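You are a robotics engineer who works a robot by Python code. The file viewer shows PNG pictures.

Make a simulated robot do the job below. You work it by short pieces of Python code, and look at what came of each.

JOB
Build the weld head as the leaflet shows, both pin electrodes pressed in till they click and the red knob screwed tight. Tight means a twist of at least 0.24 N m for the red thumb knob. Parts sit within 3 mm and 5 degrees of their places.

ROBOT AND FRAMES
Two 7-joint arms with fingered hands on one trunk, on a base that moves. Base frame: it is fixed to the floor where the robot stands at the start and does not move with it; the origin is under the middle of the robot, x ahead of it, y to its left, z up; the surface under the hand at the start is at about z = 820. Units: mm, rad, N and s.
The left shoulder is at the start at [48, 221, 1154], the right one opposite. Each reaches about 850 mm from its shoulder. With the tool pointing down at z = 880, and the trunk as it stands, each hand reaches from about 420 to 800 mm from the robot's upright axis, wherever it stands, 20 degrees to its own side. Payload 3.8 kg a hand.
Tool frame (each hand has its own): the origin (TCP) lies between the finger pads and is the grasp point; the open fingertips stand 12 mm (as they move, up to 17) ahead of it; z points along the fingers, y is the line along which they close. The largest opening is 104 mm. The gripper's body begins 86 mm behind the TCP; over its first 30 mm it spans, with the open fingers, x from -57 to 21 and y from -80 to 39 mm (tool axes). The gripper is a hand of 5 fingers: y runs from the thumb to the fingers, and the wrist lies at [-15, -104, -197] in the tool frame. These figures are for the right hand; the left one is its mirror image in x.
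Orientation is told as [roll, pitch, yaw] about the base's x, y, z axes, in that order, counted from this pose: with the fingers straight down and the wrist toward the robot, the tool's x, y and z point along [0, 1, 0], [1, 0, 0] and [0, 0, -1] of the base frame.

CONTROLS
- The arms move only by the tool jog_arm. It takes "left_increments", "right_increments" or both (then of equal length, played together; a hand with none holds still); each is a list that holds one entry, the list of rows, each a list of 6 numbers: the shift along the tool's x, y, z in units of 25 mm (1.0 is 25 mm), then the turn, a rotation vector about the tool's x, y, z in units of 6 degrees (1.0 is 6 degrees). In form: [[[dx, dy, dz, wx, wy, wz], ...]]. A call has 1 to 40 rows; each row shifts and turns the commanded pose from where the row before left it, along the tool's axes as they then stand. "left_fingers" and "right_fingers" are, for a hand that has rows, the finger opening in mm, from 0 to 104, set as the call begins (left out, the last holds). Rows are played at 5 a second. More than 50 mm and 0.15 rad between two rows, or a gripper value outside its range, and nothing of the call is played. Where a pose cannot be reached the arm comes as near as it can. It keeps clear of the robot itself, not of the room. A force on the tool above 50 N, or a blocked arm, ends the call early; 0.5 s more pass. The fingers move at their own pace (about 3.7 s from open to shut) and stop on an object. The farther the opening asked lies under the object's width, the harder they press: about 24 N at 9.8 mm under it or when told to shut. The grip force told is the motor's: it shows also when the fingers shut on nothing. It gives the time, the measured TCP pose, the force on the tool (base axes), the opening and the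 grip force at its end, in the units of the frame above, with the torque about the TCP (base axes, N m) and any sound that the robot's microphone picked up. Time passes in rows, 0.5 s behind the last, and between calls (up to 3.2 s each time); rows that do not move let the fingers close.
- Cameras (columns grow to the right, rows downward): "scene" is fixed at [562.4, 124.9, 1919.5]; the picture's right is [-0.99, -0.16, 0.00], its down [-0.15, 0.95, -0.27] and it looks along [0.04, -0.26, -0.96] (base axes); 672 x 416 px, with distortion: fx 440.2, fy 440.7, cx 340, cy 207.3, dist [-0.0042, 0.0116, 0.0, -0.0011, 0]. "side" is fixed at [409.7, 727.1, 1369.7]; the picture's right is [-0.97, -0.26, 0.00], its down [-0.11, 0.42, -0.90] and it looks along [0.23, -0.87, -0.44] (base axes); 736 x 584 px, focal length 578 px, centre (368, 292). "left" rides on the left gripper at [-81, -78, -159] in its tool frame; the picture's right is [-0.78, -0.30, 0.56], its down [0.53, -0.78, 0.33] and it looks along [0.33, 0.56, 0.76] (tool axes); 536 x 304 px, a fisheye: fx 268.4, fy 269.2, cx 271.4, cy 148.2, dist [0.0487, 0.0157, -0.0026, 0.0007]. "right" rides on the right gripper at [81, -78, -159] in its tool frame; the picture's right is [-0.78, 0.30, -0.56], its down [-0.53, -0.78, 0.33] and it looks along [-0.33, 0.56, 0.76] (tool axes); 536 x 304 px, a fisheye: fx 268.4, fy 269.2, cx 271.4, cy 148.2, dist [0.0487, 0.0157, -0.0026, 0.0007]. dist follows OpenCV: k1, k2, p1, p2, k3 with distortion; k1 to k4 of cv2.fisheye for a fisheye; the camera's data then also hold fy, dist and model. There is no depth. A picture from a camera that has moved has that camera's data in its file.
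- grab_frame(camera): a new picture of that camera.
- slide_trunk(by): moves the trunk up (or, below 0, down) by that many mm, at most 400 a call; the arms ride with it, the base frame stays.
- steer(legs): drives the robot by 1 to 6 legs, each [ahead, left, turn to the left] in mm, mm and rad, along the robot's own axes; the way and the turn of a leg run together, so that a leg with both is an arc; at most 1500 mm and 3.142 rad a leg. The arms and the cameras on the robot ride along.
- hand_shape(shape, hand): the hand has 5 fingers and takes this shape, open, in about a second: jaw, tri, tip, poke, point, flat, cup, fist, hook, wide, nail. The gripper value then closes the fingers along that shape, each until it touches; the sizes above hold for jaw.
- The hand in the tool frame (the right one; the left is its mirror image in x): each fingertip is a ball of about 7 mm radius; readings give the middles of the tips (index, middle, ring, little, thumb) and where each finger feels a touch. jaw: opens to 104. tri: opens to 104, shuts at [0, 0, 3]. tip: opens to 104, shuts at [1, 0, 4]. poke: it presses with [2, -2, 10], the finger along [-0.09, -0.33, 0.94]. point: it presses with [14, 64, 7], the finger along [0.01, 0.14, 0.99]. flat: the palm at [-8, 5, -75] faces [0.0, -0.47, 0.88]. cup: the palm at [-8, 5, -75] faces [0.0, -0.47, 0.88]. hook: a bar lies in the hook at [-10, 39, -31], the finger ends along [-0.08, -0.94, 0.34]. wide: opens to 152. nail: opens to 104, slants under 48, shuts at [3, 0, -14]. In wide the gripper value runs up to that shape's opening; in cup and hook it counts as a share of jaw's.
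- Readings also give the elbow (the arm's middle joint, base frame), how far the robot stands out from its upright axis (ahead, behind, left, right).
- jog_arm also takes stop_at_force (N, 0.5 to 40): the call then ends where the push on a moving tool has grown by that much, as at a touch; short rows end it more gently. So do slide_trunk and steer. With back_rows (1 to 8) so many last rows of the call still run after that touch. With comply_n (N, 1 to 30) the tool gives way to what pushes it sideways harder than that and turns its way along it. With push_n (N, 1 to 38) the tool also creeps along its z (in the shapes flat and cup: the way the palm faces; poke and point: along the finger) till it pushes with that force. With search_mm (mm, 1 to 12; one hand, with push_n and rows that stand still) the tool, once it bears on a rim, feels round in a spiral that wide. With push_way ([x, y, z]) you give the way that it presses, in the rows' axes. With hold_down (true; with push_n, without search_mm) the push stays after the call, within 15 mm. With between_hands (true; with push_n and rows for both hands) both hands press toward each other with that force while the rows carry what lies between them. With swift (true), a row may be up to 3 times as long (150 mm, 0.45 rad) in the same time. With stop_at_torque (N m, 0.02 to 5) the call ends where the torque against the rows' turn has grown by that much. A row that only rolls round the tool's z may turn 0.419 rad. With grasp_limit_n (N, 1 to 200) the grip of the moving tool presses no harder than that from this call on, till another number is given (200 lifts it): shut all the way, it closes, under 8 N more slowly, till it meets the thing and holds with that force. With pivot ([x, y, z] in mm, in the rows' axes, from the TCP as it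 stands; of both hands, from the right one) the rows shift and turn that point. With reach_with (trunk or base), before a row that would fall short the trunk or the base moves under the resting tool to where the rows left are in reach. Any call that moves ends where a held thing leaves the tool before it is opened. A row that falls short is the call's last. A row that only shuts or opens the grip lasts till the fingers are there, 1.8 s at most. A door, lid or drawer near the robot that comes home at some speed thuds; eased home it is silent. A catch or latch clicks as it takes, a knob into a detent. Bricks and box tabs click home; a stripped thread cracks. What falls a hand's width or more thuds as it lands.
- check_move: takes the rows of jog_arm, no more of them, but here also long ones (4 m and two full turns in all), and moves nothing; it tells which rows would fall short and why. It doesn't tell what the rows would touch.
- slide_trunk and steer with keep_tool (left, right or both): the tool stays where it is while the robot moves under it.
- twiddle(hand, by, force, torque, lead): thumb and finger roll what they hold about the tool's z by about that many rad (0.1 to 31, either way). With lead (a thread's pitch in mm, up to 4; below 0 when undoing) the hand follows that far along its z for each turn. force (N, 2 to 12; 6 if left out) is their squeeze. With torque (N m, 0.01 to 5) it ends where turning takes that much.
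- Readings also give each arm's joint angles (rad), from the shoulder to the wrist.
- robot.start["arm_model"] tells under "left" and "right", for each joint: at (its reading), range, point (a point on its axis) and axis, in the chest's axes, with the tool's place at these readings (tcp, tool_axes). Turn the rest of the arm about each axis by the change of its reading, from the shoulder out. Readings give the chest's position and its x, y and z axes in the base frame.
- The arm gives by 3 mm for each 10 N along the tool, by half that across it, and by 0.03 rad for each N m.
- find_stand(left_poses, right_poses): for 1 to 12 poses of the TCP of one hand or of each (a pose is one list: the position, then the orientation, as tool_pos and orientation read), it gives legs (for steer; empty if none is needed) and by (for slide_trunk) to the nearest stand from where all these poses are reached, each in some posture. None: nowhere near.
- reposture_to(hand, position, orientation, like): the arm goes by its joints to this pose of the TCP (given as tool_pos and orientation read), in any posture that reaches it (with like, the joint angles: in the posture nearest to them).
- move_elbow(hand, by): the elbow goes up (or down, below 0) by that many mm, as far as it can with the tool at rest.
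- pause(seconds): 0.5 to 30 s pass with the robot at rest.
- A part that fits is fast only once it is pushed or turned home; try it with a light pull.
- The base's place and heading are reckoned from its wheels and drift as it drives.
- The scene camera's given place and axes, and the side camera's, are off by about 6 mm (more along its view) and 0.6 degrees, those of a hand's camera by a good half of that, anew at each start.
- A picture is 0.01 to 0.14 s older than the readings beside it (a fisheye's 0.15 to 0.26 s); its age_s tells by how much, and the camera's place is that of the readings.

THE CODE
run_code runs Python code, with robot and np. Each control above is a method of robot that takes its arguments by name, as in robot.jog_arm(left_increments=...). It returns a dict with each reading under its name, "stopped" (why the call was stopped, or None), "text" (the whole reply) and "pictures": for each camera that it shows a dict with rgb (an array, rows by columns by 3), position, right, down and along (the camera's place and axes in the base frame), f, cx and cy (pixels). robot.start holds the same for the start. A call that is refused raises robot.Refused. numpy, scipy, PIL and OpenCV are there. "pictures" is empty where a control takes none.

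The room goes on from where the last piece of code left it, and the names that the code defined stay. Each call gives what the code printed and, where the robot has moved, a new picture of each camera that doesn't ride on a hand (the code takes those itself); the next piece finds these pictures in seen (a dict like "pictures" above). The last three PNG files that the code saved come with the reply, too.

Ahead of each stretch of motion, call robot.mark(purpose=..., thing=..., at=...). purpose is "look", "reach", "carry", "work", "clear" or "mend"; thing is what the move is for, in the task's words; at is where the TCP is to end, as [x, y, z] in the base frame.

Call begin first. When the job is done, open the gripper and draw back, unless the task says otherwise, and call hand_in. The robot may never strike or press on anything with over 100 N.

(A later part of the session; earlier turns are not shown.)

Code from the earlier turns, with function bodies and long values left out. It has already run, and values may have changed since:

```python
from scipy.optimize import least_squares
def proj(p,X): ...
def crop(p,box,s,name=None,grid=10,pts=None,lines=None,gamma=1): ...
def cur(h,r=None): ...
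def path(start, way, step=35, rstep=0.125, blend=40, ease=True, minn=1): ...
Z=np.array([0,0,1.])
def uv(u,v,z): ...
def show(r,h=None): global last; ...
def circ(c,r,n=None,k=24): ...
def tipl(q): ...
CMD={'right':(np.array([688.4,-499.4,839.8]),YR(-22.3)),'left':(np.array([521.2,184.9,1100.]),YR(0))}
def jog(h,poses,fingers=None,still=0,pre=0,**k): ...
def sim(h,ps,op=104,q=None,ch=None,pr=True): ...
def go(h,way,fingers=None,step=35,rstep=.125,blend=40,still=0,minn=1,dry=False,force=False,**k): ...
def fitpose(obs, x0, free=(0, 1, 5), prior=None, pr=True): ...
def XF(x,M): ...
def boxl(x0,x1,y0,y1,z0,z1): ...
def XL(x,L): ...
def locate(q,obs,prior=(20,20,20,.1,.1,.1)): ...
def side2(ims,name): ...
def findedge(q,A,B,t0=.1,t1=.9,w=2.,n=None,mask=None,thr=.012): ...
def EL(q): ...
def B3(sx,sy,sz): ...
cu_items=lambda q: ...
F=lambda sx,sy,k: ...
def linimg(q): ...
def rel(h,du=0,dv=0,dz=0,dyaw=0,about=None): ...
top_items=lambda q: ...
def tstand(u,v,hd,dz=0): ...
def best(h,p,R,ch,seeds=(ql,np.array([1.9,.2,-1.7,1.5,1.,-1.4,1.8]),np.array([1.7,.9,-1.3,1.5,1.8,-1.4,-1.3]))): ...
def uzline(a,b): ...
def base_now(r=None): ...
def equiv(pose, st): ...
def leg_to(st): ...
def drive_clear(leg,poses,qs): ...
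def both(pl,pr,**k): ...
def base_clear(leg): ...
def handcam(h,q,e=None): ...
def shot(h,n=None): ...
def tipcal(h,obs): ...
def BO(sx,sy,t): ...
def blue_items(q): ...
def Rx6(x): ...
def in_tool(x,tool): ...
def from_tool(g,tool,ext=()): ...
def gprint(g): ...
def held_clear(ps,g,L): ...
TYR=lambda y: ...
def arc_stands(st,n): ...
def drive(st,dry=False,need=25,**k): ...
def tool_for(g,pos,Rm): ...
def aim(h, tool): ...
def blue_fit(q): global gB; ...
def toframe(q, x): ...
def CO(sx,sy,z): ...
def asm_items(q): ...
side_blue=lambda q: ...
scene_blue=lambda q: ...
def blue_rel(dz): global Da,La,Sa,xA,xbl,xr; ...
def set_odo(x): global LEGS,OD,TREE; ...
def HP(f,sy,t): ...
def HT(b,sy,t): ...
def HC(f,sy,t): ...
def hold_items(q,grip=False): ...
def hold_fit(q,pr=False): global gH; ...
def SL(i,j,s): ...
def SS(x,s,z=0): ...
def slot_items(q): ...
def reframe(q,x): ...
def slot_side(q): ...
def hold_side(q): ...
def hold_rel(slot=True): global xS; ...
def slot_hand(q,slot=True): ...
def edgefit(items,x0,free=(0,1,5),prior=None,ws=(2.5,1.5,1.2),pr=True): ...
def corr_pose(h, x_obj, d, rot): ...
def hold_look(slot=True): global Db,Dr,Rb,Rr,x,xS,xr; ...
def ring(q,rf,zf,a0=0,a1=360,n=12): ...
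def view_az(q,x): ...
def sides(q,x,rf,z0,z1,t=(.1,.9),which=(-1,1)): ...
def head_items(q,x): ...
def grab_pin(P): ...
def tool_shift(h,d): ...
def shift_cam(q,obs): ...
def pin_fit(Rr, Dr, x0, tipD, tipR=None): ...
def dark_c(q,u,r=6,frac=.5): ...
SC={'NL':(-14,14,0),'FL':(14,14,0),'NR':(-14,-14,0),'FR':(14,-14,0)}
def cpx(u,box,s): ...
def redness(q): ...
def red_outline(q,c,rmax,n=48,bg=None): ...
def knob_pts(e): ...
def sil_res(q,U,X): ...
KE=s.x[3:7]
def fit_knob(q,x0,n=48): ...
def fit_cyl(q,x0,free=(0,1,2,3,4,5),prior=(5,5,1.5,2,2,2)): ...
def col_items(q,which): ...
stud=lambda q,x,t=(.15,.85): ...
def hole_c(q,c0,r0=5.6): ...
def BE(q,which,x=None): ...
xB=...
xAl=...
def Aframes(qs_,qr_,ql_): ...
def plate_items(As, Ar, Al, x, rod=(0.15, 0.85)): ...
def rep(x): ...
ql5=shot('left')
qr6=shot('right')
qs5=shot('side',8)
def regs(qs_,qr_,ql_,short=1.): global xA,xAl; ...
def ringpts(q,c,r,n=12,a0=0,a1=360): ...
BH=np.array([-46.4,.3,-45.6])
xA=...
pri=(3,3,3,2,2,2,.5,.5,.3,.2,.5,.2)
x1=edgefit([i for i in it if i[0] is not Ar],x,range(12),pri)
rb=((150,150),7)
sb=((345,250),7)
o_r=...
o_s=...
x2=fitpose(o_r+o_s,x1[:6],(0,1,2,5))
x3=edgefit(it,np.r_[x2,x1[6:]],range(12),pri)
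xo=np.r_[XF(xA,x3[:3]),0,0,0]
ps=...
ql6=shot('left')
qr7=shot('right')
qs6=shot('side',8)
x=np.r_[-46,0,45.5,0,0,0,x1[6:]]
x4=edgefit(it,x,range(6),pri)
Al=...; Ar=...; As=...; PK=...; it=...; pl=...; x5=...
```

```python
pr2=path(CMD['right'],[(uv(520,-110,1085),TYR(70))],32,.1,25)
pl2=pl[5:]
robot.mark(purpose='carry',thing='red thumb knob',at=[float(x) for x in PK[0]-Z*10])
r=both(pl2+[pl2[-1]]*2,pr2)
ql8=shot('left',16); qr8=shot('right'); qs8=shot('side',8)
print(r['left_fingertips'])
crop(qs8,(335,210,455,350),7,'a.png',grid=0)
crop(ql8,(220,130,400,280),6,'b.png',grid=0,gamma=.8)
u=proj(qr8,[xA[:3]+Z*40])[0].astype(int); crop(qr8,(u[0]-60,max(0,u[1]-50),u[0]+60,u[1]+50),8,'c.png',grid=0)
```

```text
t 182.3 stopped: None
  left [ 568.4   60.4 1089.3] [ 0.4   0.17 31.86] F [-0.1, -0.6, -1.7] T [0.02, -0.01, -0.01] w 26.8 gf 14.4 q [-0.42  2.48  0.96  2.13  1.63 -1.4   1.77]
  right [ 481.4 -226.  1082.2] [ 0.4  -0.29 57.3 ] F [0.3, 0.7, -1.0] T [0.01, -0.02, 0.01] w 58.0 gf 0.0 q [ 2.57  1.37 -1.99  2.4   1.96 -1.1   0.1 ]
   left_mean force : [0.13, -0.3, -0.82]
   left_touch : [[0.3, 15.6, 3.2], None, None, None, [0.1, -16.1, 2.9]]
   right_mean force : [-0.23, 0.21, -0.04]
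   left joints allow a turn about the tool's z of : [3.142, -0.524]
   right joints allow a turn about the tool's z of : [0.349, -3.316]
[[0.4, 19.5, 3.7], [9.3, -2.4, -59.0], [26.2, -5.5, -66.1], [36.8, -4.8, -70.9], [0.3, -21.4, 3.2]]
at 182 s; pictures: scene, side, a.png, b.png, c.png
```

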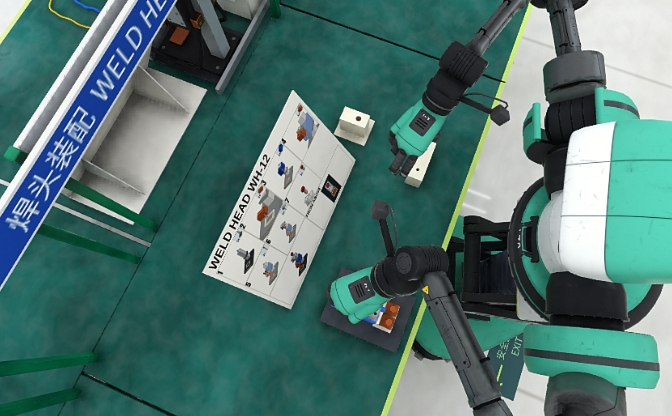

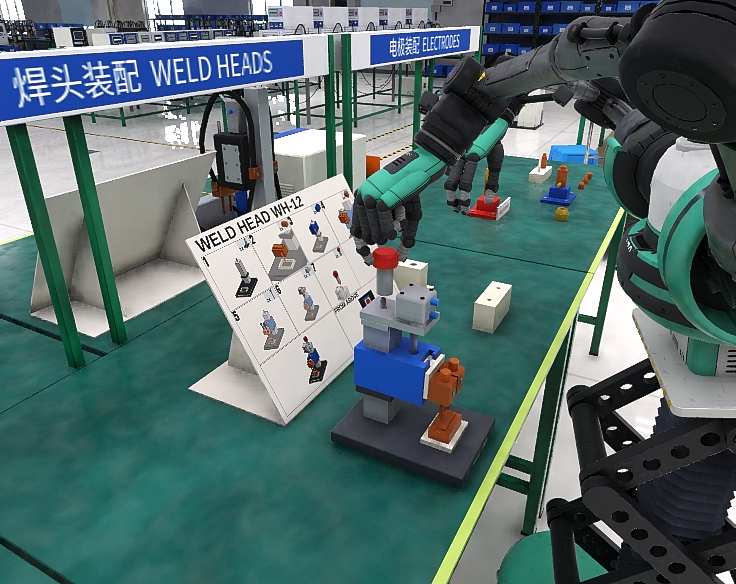

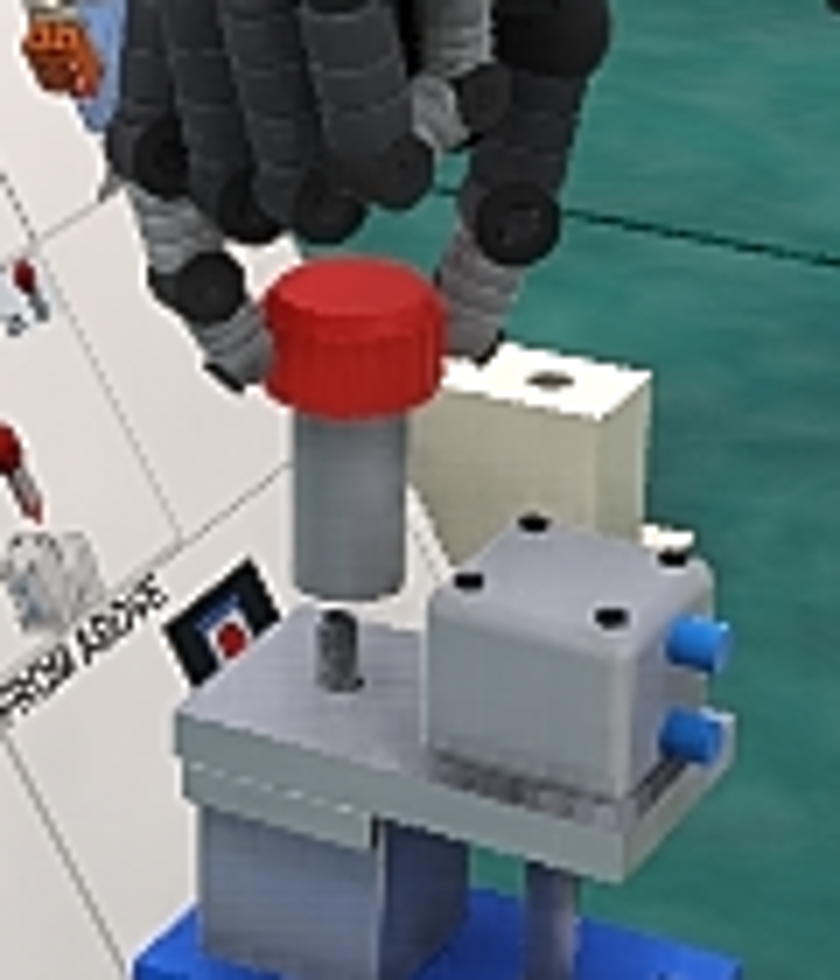

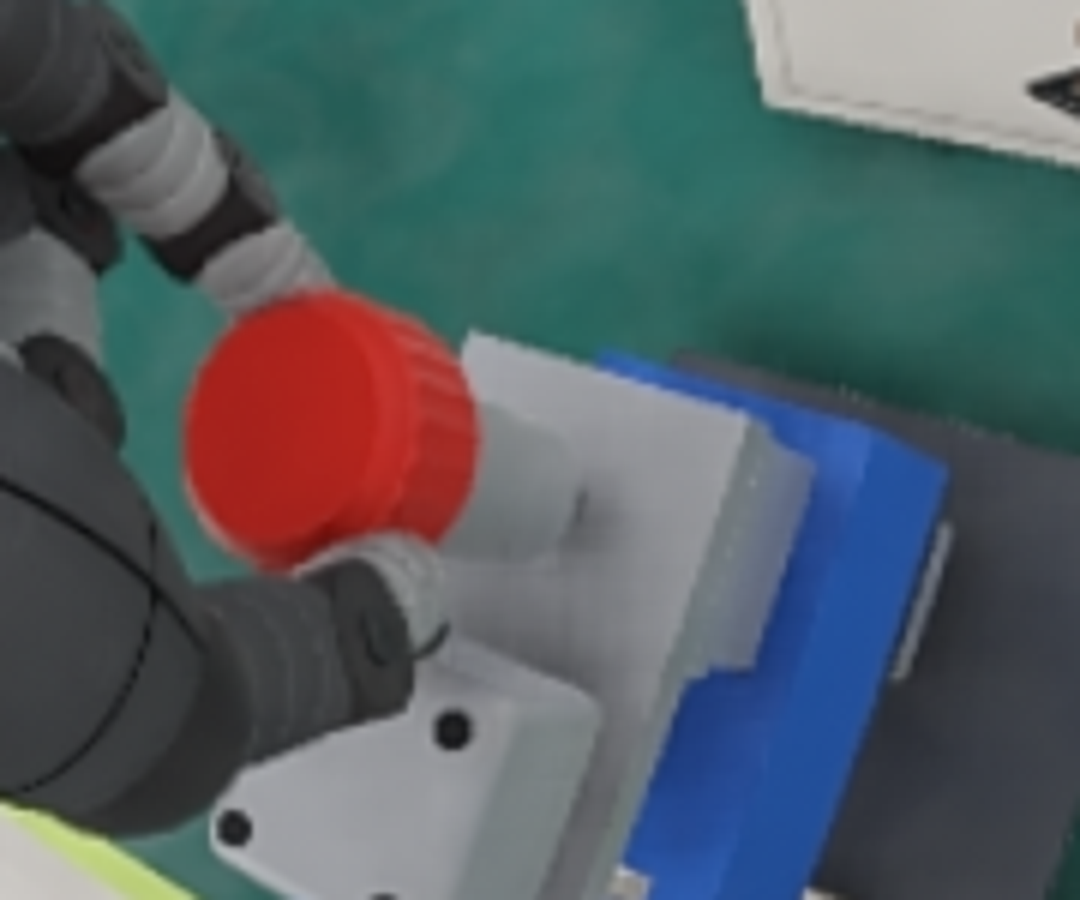

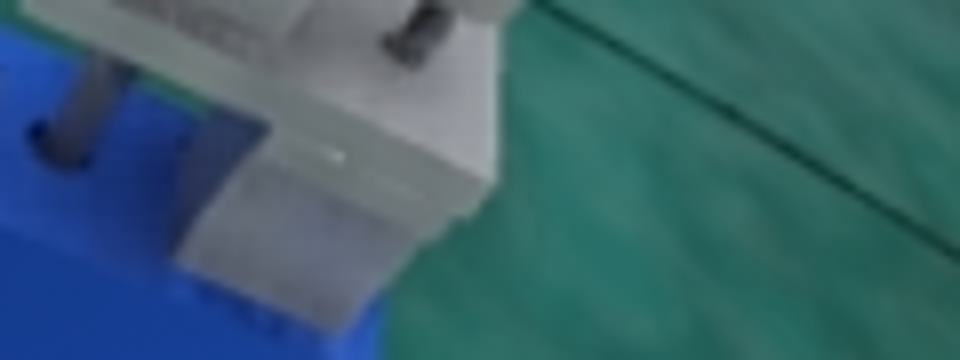

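```python
xPl=np.array([-46.9,0,45.0,0,-.8,-.2]); PE=x5[6:]
def PLI(q,which):
    P_=lambda s:XF(xPl,((PE[0] if s[0]=='N' else PE[1]),(PE[2] if s[1]=='L' else -PE[2]),(PE[3] if s[2]=='t' else PE[3]-PE[4])))
    return [(q,P_(w[0][:3]),P_(w[0][3:]))+tuple(w[1:]) for w in which]
lb=((220,130),6)
x0=fitpose([(ql8,XF(xPl,SC['FR']),cpx((453,731),*lb)),(ql8,XF(xPl,SC['FL']),cpx((233,828),*lb)),(ql8,XF(xPl,(68.4,26,-35)),cpx((471,329),*lb)),(ql8,XF(xPl,(68.4,-26,-35)),cpx((748,413),*lb))],xAl,(0,1,2,5),(3,3,.4,1,1,.7))
xAl=edgefit(PLI(ql8,[('FLtFRt',.05,.95),('FRtNRt',.03,.5),('FLtNLt',.01,.06)])+BE(ql8,[('NRbFRb',.45,.95),('NRtFRt',.45,.95),'FRtFRb',('FRtFLt',.03,.95)],xB)+ringpts(ql8,XF(xPl,SC['FR']),2.9,6)+ringpts(ql8,XF(xPl,SC['FL']),2.9,6),x0,(0,1,2,5),(3,3,.7,1,1,.7))
ll=[(Rx6(xAl).T@(a-xAl[:3]),Rx6(xAl).T@(b-xAl[:3])) for a,b in EL(ql8)]
As,Ar,Al=Aframes(qs8,qr8,ql8)
def knob_fit(As,Al,x0,stem=True):
    Us=red_outline(As,proj(As,XF(x0,(0,0,-10)))[0],25); Ul=red_outline(Al,proj(Al,XF(x0,(0,0,-10)))[0],45)
    s=least_squares(lambda y:np.r_[sil_res(As,Us,y+knob_pts(KE)),sil_res(Al,Ul,y+knob_pts(KE))],x0[:3],loss='cauchy',f_scale=.4); print('head',s.x)
    x=np.r_[s.x,0,0,0,11.,58.5]
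    if not stem: return x
    it=sides(As,x,lambda e:e[0],lambda e:-26,lambda e:-57)*2+ring(As,lambda e:e[0],lambda e:-e[1],60,175,6)+ring(Al,lambda e:e[0],lambda e:-e[1],-170,-10,8)+sides(Al,x,lambda e:e[0],lambda e:-42,lambda e:-57)
    it+=ring(As,lambda e:KE[1],lambda e:0,-110,-20,4)+ring(As,lambda e:KE[0],lambda e:-KE[3],60,175,6)+ring(Al,lambda e:KE[0],lambda e:-KE[3],-150,-20,8)+ring(Al,lambda e:KE[0],lambda e:-KE[2],10,170,8)
    x=edgefit(it,x,range(8),(.4,.4,.4,3,3,.01,.5,.4)); print('bottom',XF(x[:6],(0,0,-x[7]))); return x
xK=knob_fit(As,Al,np.r_[0,0,92,0,0,0.]); l1=EL(As); l2=EL(Al)
st=edgefit(sides(As,np.r_[0,0,0,0,0,0,3.7],lambda e:e[0],lambda e:11,lambda e:24),np.r_[0,0,0,0,0,0,3.7],(0,6))
print('TCP in A',Rx6(xAl).T@(cur('left')[0]-xAl[:3]))
side2([crop(As,(355,240,425,330),10,grid=0,lines=l1+EL(As)+circ(Z*25,3)),crop(Al,(245,170,385,275),8,grid=0,lines=l2+ll+circ(np.array([-.5,0,10.5]),4.5))],'a.png')
```

```text
fit [ 567.32   62.8  1006.93    0.      0.    -13.08] sd [0.18 0.29 0.46 0.3 ] res [ -0.1   0.1  10.8 -28.6  -0.4   0.3  -0.1   0.4]
efit [ 567.54   61.91 1007.99    0.      0.    -13.41] sd [0.09 0.18 0.34 0.19] 
   res [-0.3, -0.0, -0.2, -0.2, -0.2, 0.1, -0.1, 0.4, 0.0, -0.0, 0.4, 0.2, 0.1, -0.7, 0.3, 0.1]
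head [-0.01 -2.73 91.33]
efit [-0.12 -2.33 91.55 -0.57  0.28 -0.   10.74 59.29] sd [0.1  0.1  0.08 0.2  0.15 0.01 0.08 0.16] 
   res [0.3, 0.1, 0.3, 0.1, 0.0, -0.0, 0.0, -0.2, -0.3, 0.6, 0.2, 0.1, 0.1, 0.0, -0.5, -0.1, -0.1, -0.1, 0.3, 0.0, 0.1, 0.3, 0.4, 0.3, -0.1, 0.1, 0.2, 0.1, 0.5, 1.0]
bottom [-0.42 -2.92 32.27]
efit [0.06 0.   0.   0.   0.   0.   3.74] sd [0.17 0.15] 
   res [-0.0, 0.1]
TCP in A [ 1.19 -1.27 81.31]
at 182 s; pictures: a.png
```

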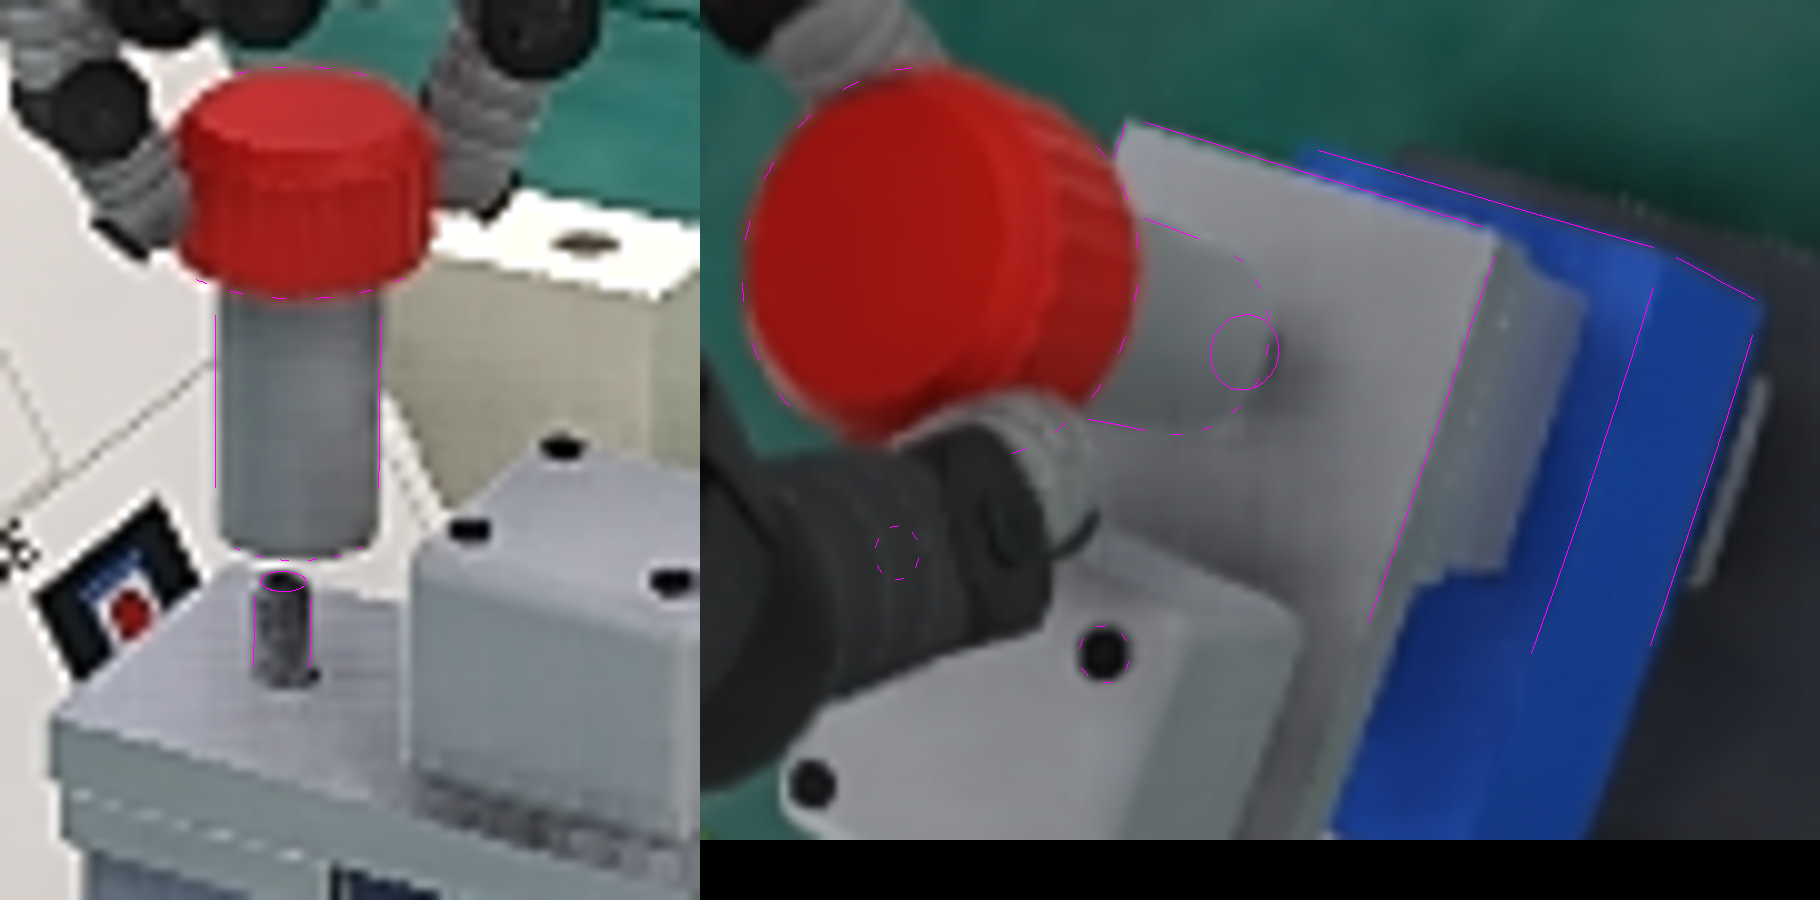

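```python
ps=[rel('left',du=.3,dv=1.6,dz=-1.5),rel('left',du=.45,dv=2.7,dz=-3.3),rel('left',du=.45,dv=2.7,dz=-4.5)]
robot.mark(purpose='carry',thing='red thumb knob',at=[float(x) for x in ps[-1][0]-Z*6])
r=jog('left',ps,still=1)
def regL(q):
    global xAl
    xAl=edgefit(PLI(q,[('FLtFRt',.1,.95),('FRtNRt',.03,.5)])+BE(q,[('NRbFRb',.45,.95),('NRtFRt',.45,.95),'FRtFRb',('FRtFLt',.03,.95)],xB)+ringpts(q,XF(xPl,SC['FR']),2.9,6)+ringpts(q,XF(xPl,SC['NL']),2.9,6)+ringpts(q,XF(xPl,SC['NR']),2.9,6),xAl,(0,1,2,5),(3,3,.7,1,1,.7))
ql9=shot('left',16); qs9=shot('side',8); regL(ql9)
As,Ar,Al=Aframes(qs9,qr8,ql9)
xK=knob_fit(As,Al,np.r_[0,0,87,0,0,0.]); l1=EL(As); l2=EL(Al)
print('TCP in A',Rx6(xAl).T@(cur('left')[0]-xAl[:3]))
side2([crop(As,(355,240,425,330),10,grid=0,lines=l1+circ(Z*25,3)),crop(Al,(245,170,385,275),8,grid=0,lines=l2+circ(np.array([-.5,0,10.5]),4.5))],'a.png')
```

```text
t 183.1 stopped: None
  left [ 570.1   62.1 1085.6] [ 0.11  0.23 31.8 ] F [0.4, -0.3, -2.0] T [-0.04, 0.01, -0.01] w 26.8 gf 14.3 q [-0.51  2.44  1.03  2.13  1.57 -1.46  1.77]
   left_touch : [[1.1, 16.2, 4.3], None, None, None, [-0.1, -16.0, 3.3]]
   left joints allow a turn about the tool's z of : [3.316, -0.524]
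   meas-cmd [ 0.69 -2.34 -0.34] [-0.02  0.26 -0.  ]
efit [ 566.99   60.57 1008.25    0.      0.    -13.33] sd [0.08 0.16 0.3  0.13] 
   res [-0.5, -0.1, -0.4, -0.2, 0.5, -0.2, 0.4, -0.3, -0.2, 0.5, 0.3, 0.3, 0.5, 0.3, 0.1, 0.1, -0.1, -0.1, 0.0, 0.1, 0.1, 0.3, 0.2, 0.1]
head [ 1.54  0.49 87.76]
efit [ 1.34  0.87 88.   -0.69  0.08  0.   10.76 59.51] sd [0.11 0.11 0.09 0.19 0.17 0.01 0.07 0.16] 
   res [0.1, 0.2, 0.1, 0.2, 0.2, -0.1, -0.4, -0.2, -0.3, 0.0, 0.6, 0.1, 0.1, -0.1, -0.1, -0.1, 0.9, 0.1, 0.2, 0.3, 0.0, 0.5, 0.5, 0.3, 0.1, 0.1, 0.3, 0.0, 1.0, 1.0]
bottom [ 1.26  0.15 28.49]
TCP in A [ 2.68  2.21 77.35]
at 183 s; pictures: scene, side, a.png
```

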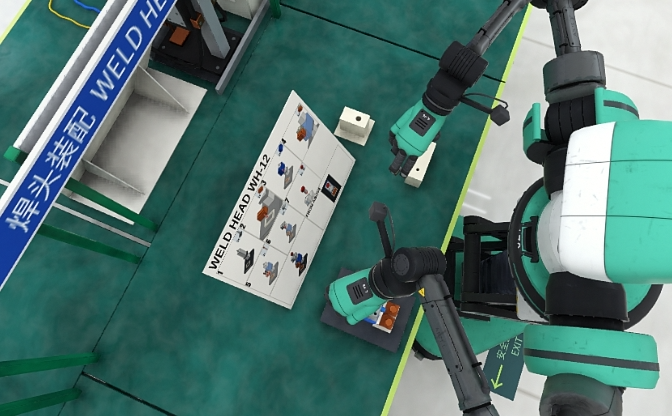

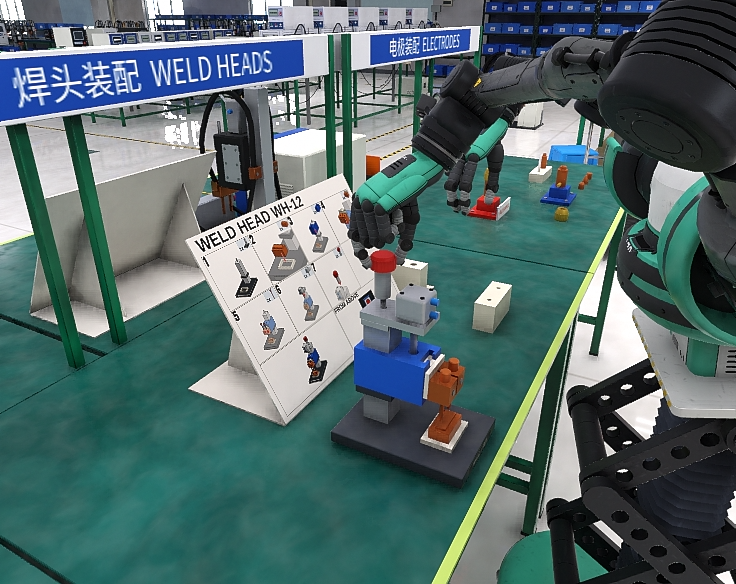

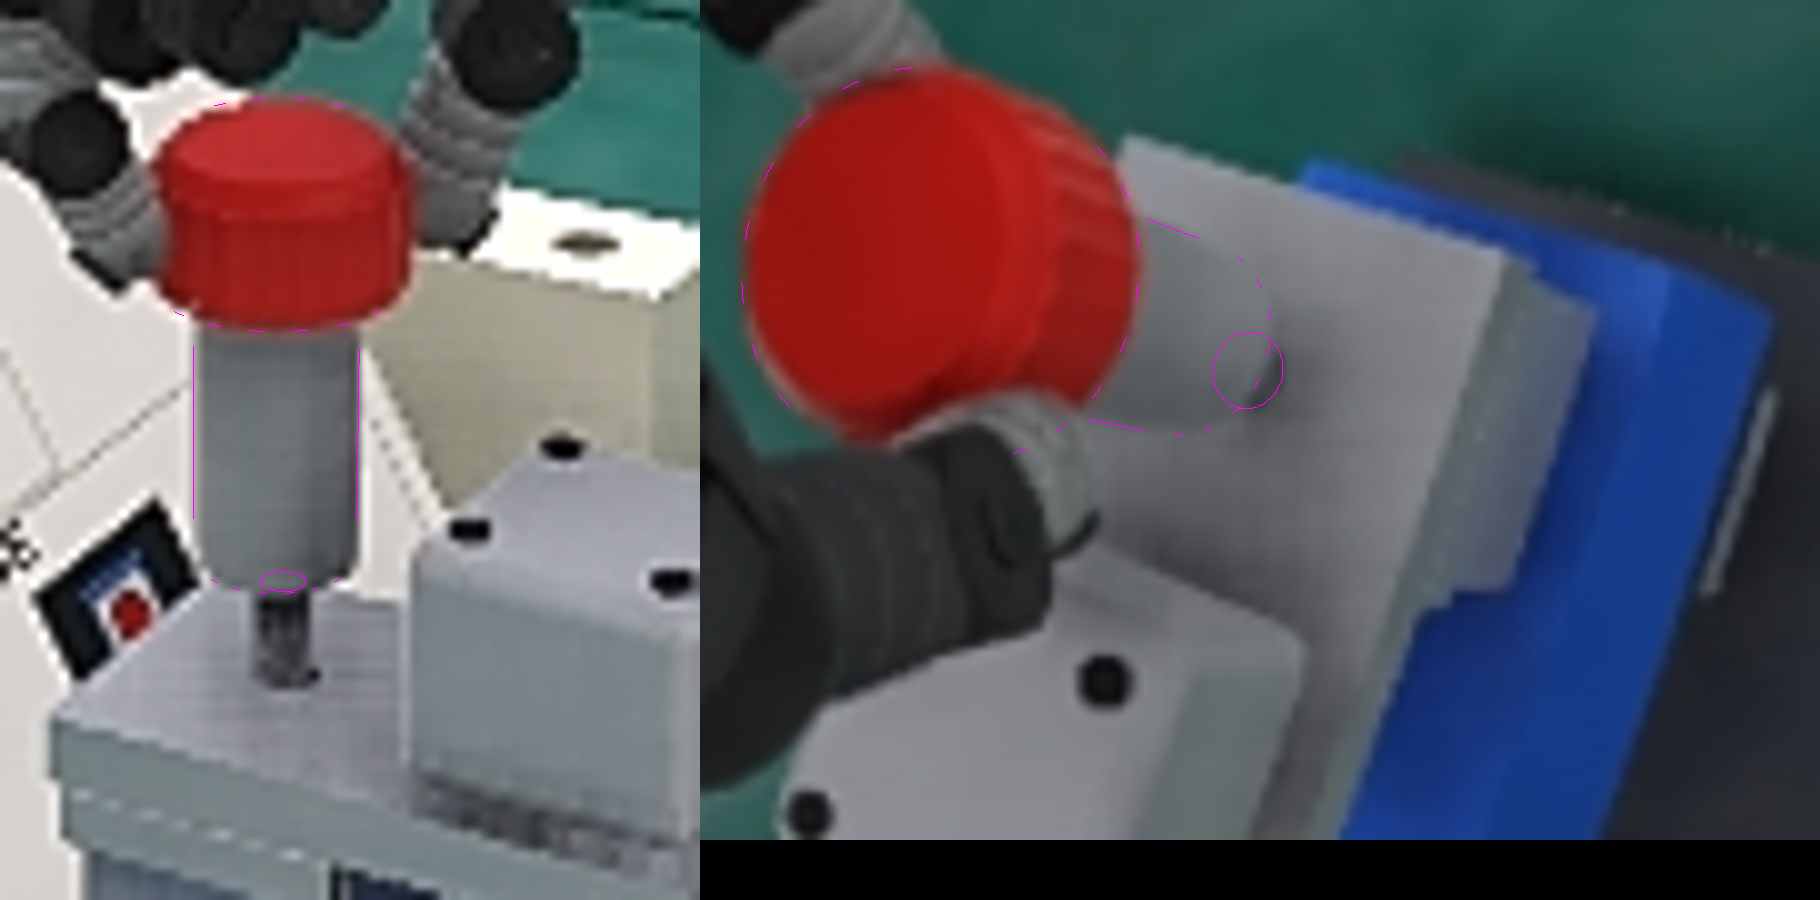

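```python
ps=[rel('left',du=-1.2*min(1,d/1.5),dv=-.1,dz=-d) for d in (.7,1.5,2.5,3.5,4.5,5.7,7,8.5,10,11.5,13,14.5,16,17.5)]
robot.mark(purpose='carry',thing='red thumb knob',at=[float(x) for x in ps[7][0]])
r=jog('left',ps,stop_at_force=4)
ql10=shot('left',16); qs10=shot('side',8); regL(ql10)
As,Ar,Al=Aframes(qs10,qr8,ql10)
tA=Rx6(xAl).T@(cur('left')[0]-xAl[:3]); print('TCP in A',tA)
xK=knob_fit(As,Al,np.r_[0,0,tA[2]+10.5,0,0,0.]); l1=EL(As); l2=EL(Al)
side2([crop(As,(355,240,425,330),10,grid=0,lines=l1+circ(Z*25,3)),crop(Al,(245,170,385,275),8,grid=0,lines=l2+circ(np.array([-.5,0,10.5]),4.5))],'a.png')
```

```text
t 186.2 stopped: stopped in row 13 (left hand): the force on the tool changed by as much as was asked; the commanded pose now lies on the row's line, as far along as the tool got
  left [ 568.8   63.2 1072.8] [ 0.11  0.11 31.8 ] F [1.3, -1.4, -1.0] T [0.05, 0.0, 0.02] w 26.9 gf 14.0 q [-0.52  2.44  1.01  2.15  1.55 -1.44  1.8 ]
   left_touch : [[0.3, 15.5, 4.0], None, None, None, [-0.4, -16.0, 2.8]]
   left joints allow a turn about the tool's z of : [3.316, -0.524]
   stopped in row 13 (left hand) : the force on the tool changed by as much as was asked; the commanded pose now lies on the row's line, as far along as the tool got
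   meas-cmd [0. 0. 0.] [0. 0. 0.]
efit [ 567.65   61.89 1008.59    0.      0.    -13.15] sd [0.07 0.16 0.27 0.13] 
   res [-0.5, -0.2, -0.3, -0.2, 0.5, -0.2, 1.0, -0.1, -0.4, 0.4, 0.1, 0.4, 0.3, 0.5, 0.1, 0.1, -0.4, -0.1, 0.1, 0.0, 0.0, 0.5, 0.2, -0.0]
TCP in A [ 0.82  1.54 64.21]
head [ 0.25 -0.84 75.03]
efit [ 0.03 -0.54 75.13  0.25 -0.18  0.   11.21 59.62] sd [0.1  0.1  0.09 0.21 0.15 0.01 0.08 0.21] 
   res [0.2, -0.2, 0.2, -0.2, -0.5, -0.9, -0.9, -0.0, 0.4, -0.1, 0.0, 0.2, -0.0, -0.1, -0.2, 0.1, -0.1, -0.3, 0.1, 0.1, -0.1, 0.3, 0.3, 0.3, 0.1, 0.1, 0.1, 0.5, 0.1, 0.2]
bottom [ 0.23 -0.28 15.51]
at 186 s; pictures: scene, side, a.png
```

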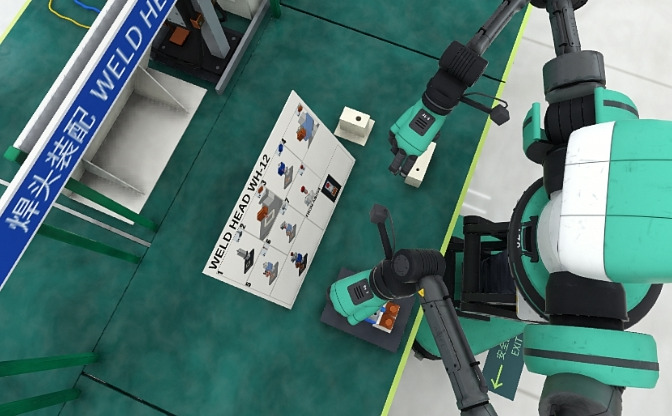

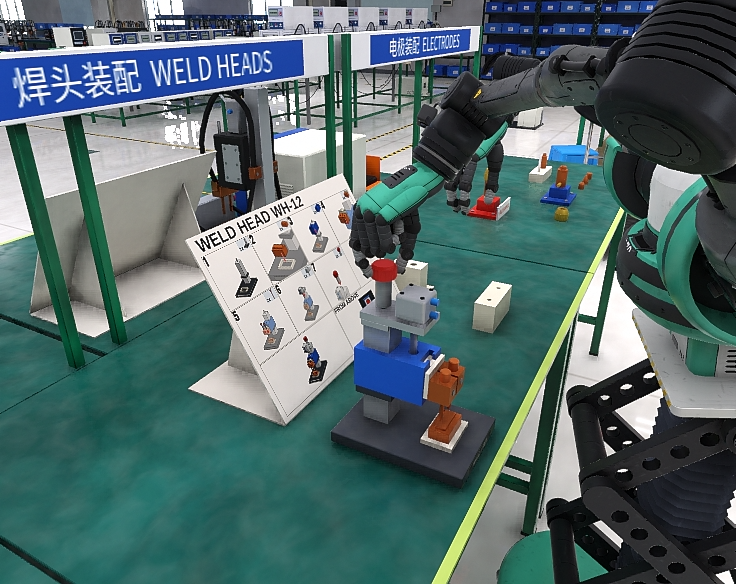

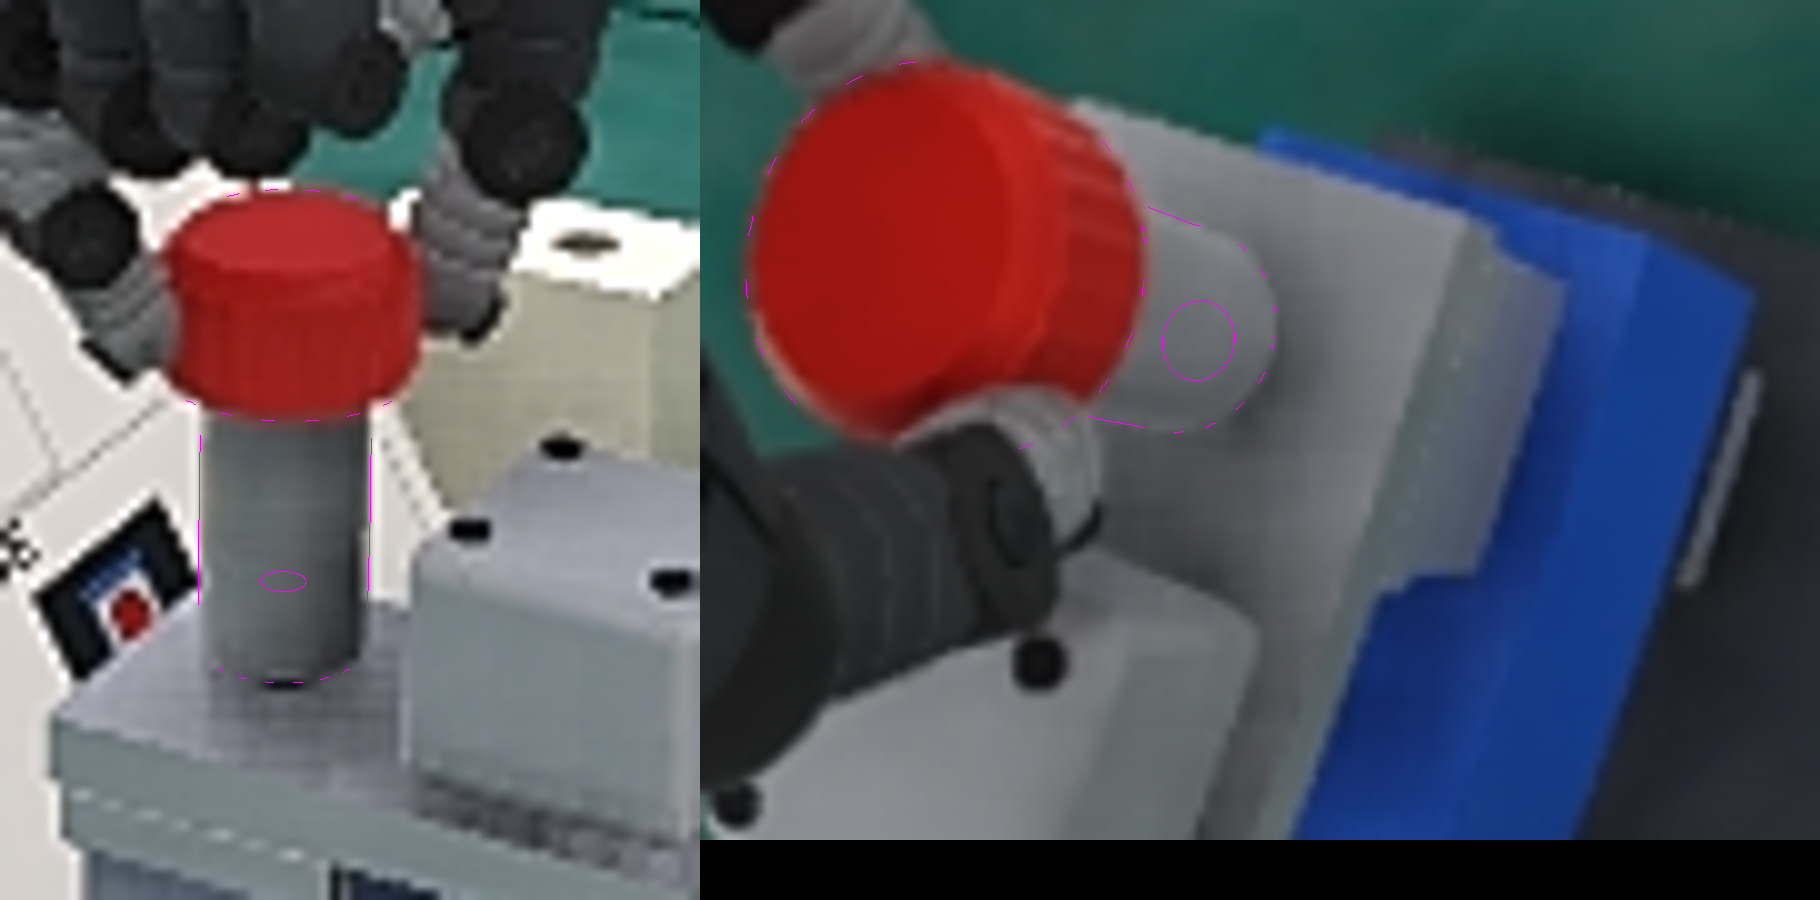

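```python
robot.mark(purpose='work',thing='red thumb knob',at=[float(x) for x in cur('left')[0]-Z*4.5])
r=show(robot.twiddle(hand='left',by=6.3,force=6,torque=0.32,lead=1.25),'left'); CMD['left']=cur('left')
print(r['text'].split('chest axes')[1]); print(r['left_fingertips'])
def kcheck():
    global xK,qlk,qsk
    qlk=shot('left',16); qsk=shot('side',8)
    As,Ar,Al=Aframes(qsk,qr8,qlk)
    Us=red_outline(As,proj(As,XF(xK[:6],(0,0,-10)))[0],25)
    s=least_squares(lambda y:sil_res(As,Us,np.r_[y[0],-.5,y[1]]+knob_pts(KE)),[0,xK[2]],loss='cauchy',f_scale=.4); print('side: head u,z',s.x); xK[2]=s.x[1]
    side2([crop(As,(355,240,425,330),10,grid=0),crop(Al,(235,160,385,275),7,grid=0)],'a.png')
kcheck()
```

```text
t 208.6 stopped: None
  left [ 568.3   62.7 1073.5] [ 0.23  0.23 31.8 ] F [-0.9, 1.0, 0.7] T [0.03, 0.0, -0.01] w 35.6 gf 0.1 q [-0.52  2.44  1.01  2.16  1.55 -1.44  1.8 ]
   fingers rolled : 6.266
   strokes : 11
: [[0.9893, 0.0534, -0.1359], [-0.0539, 0.9985, 0.0], [0.1357, 0.0073, 0.9907]]
fingers rolled: 6.266
strokes: 11
[[-0.2, 25.8, 3.4], [8.2, -2.5, -50.7], [25.0, -5.9, -60.6], [37.0, -6.3, -66.3], [0.2, -26.6, 3.6]]
side: head u,z [-0.02 73.48]
at 209 s; pictures: scene, side, a.png
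```

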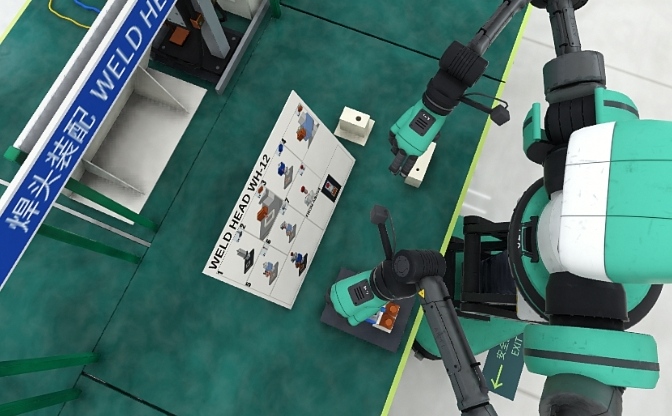

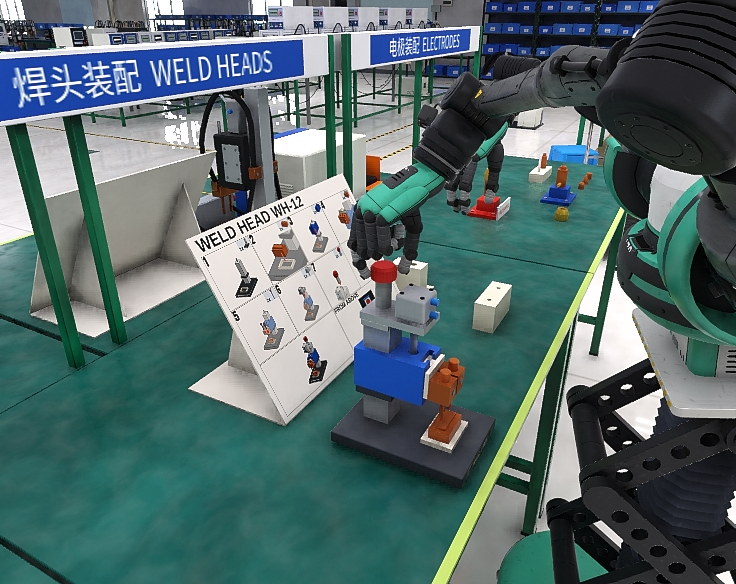

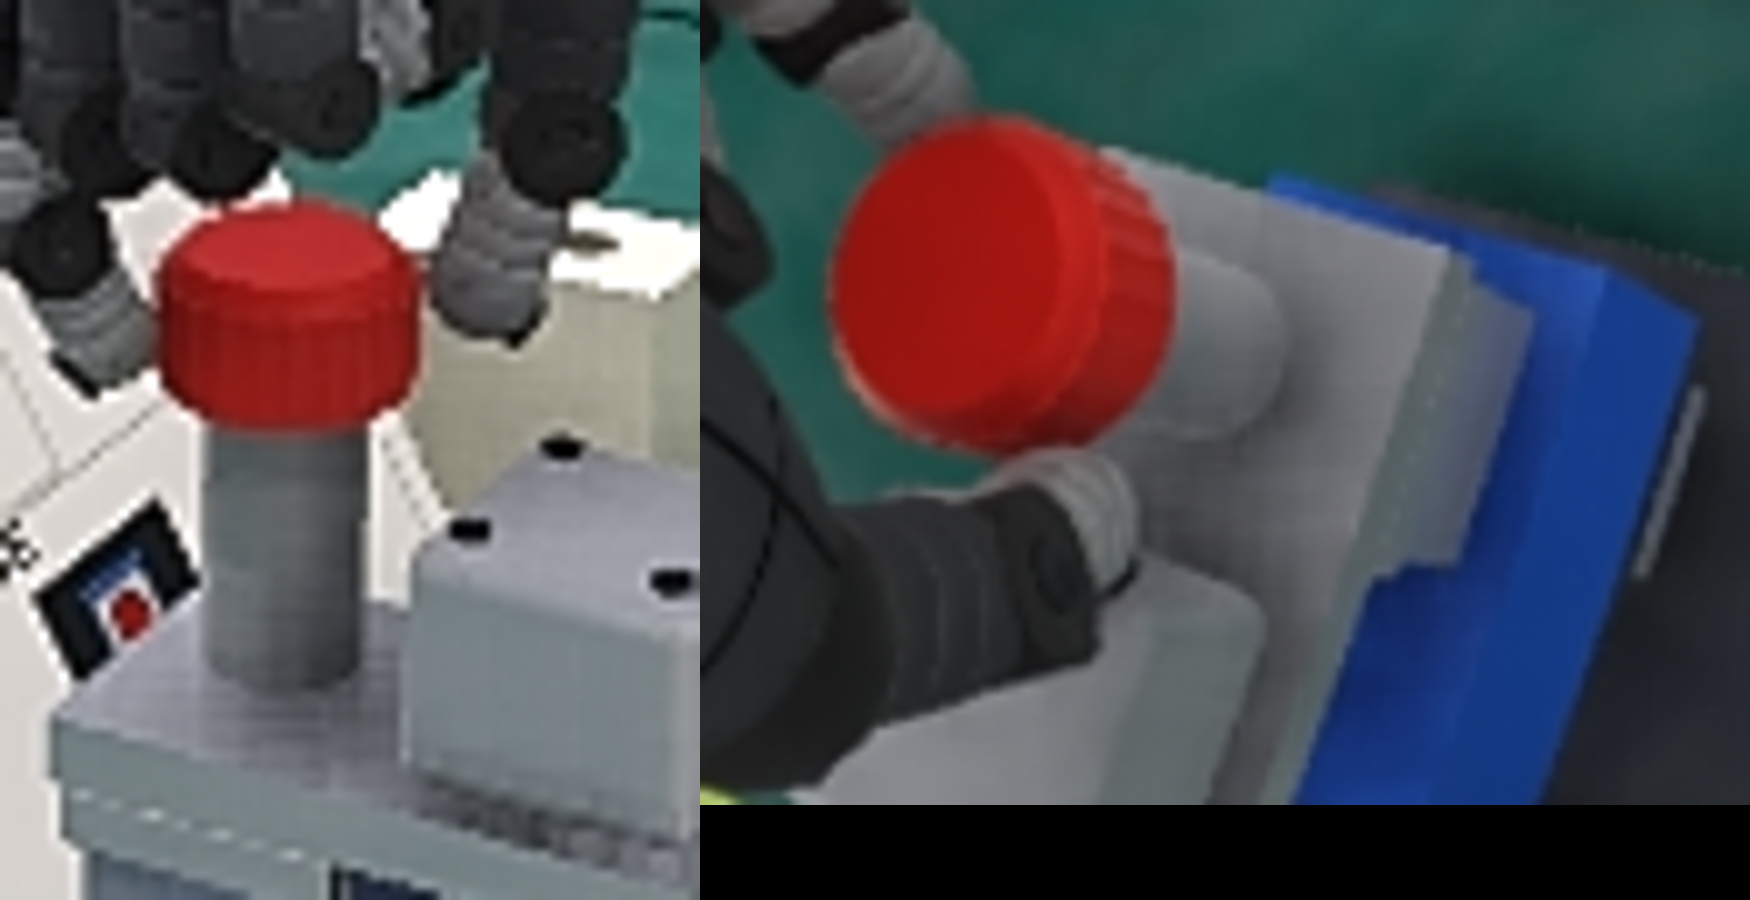

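```python
robot.mark(purpose='work',thing='red thumb knob',at=[float(x) for x in cur('left')[0]-Z*4.5])
r=show(robot.twiddle(hand='left',by=20,force=6,torque=0.32,lead=1.8),'left'); CMD['left']=cur('left')
print(r['text'].split('chest axes')[1]); print(r['left_fingertips'])
xK[2]=70.5; kcheck()
```

```text
t 292.0 stopped: None
  left [ 587.1   49.  1074.3] [   1.55   -0.57 -101.59] F [0.2, 0.0, 0.1] T [-0.01, -0.03, 0.01] w 57.5 gf 0.1 q [-0.86  2.31  1.14  1.62  2.55 -1.28 -1.23]
   left_mean force : [0.93, -1.16, -0.17]
   right_mean force : [0.07, 0.21, -0.01]
   fingers rolled : 19.356
   strokes : 28
: [[0.9893, 0.0533, -0.1355], [-0.0538, 0.9985, -0.0001], [0.1353, 0.0073, 0.9908]]
fingers rolled: 19.356
strokes: 28
[[-0.3, 36.1, 4.6], [9.4, -4.0, -46.9], [25.3, -7.3, -55.2], [35.9, -7.7, -62.3], [1.0, -37.4, 2.9]]
side: head u,z [-0.03 70.07]
at 292 s; pictures: scene, side, a.png
```

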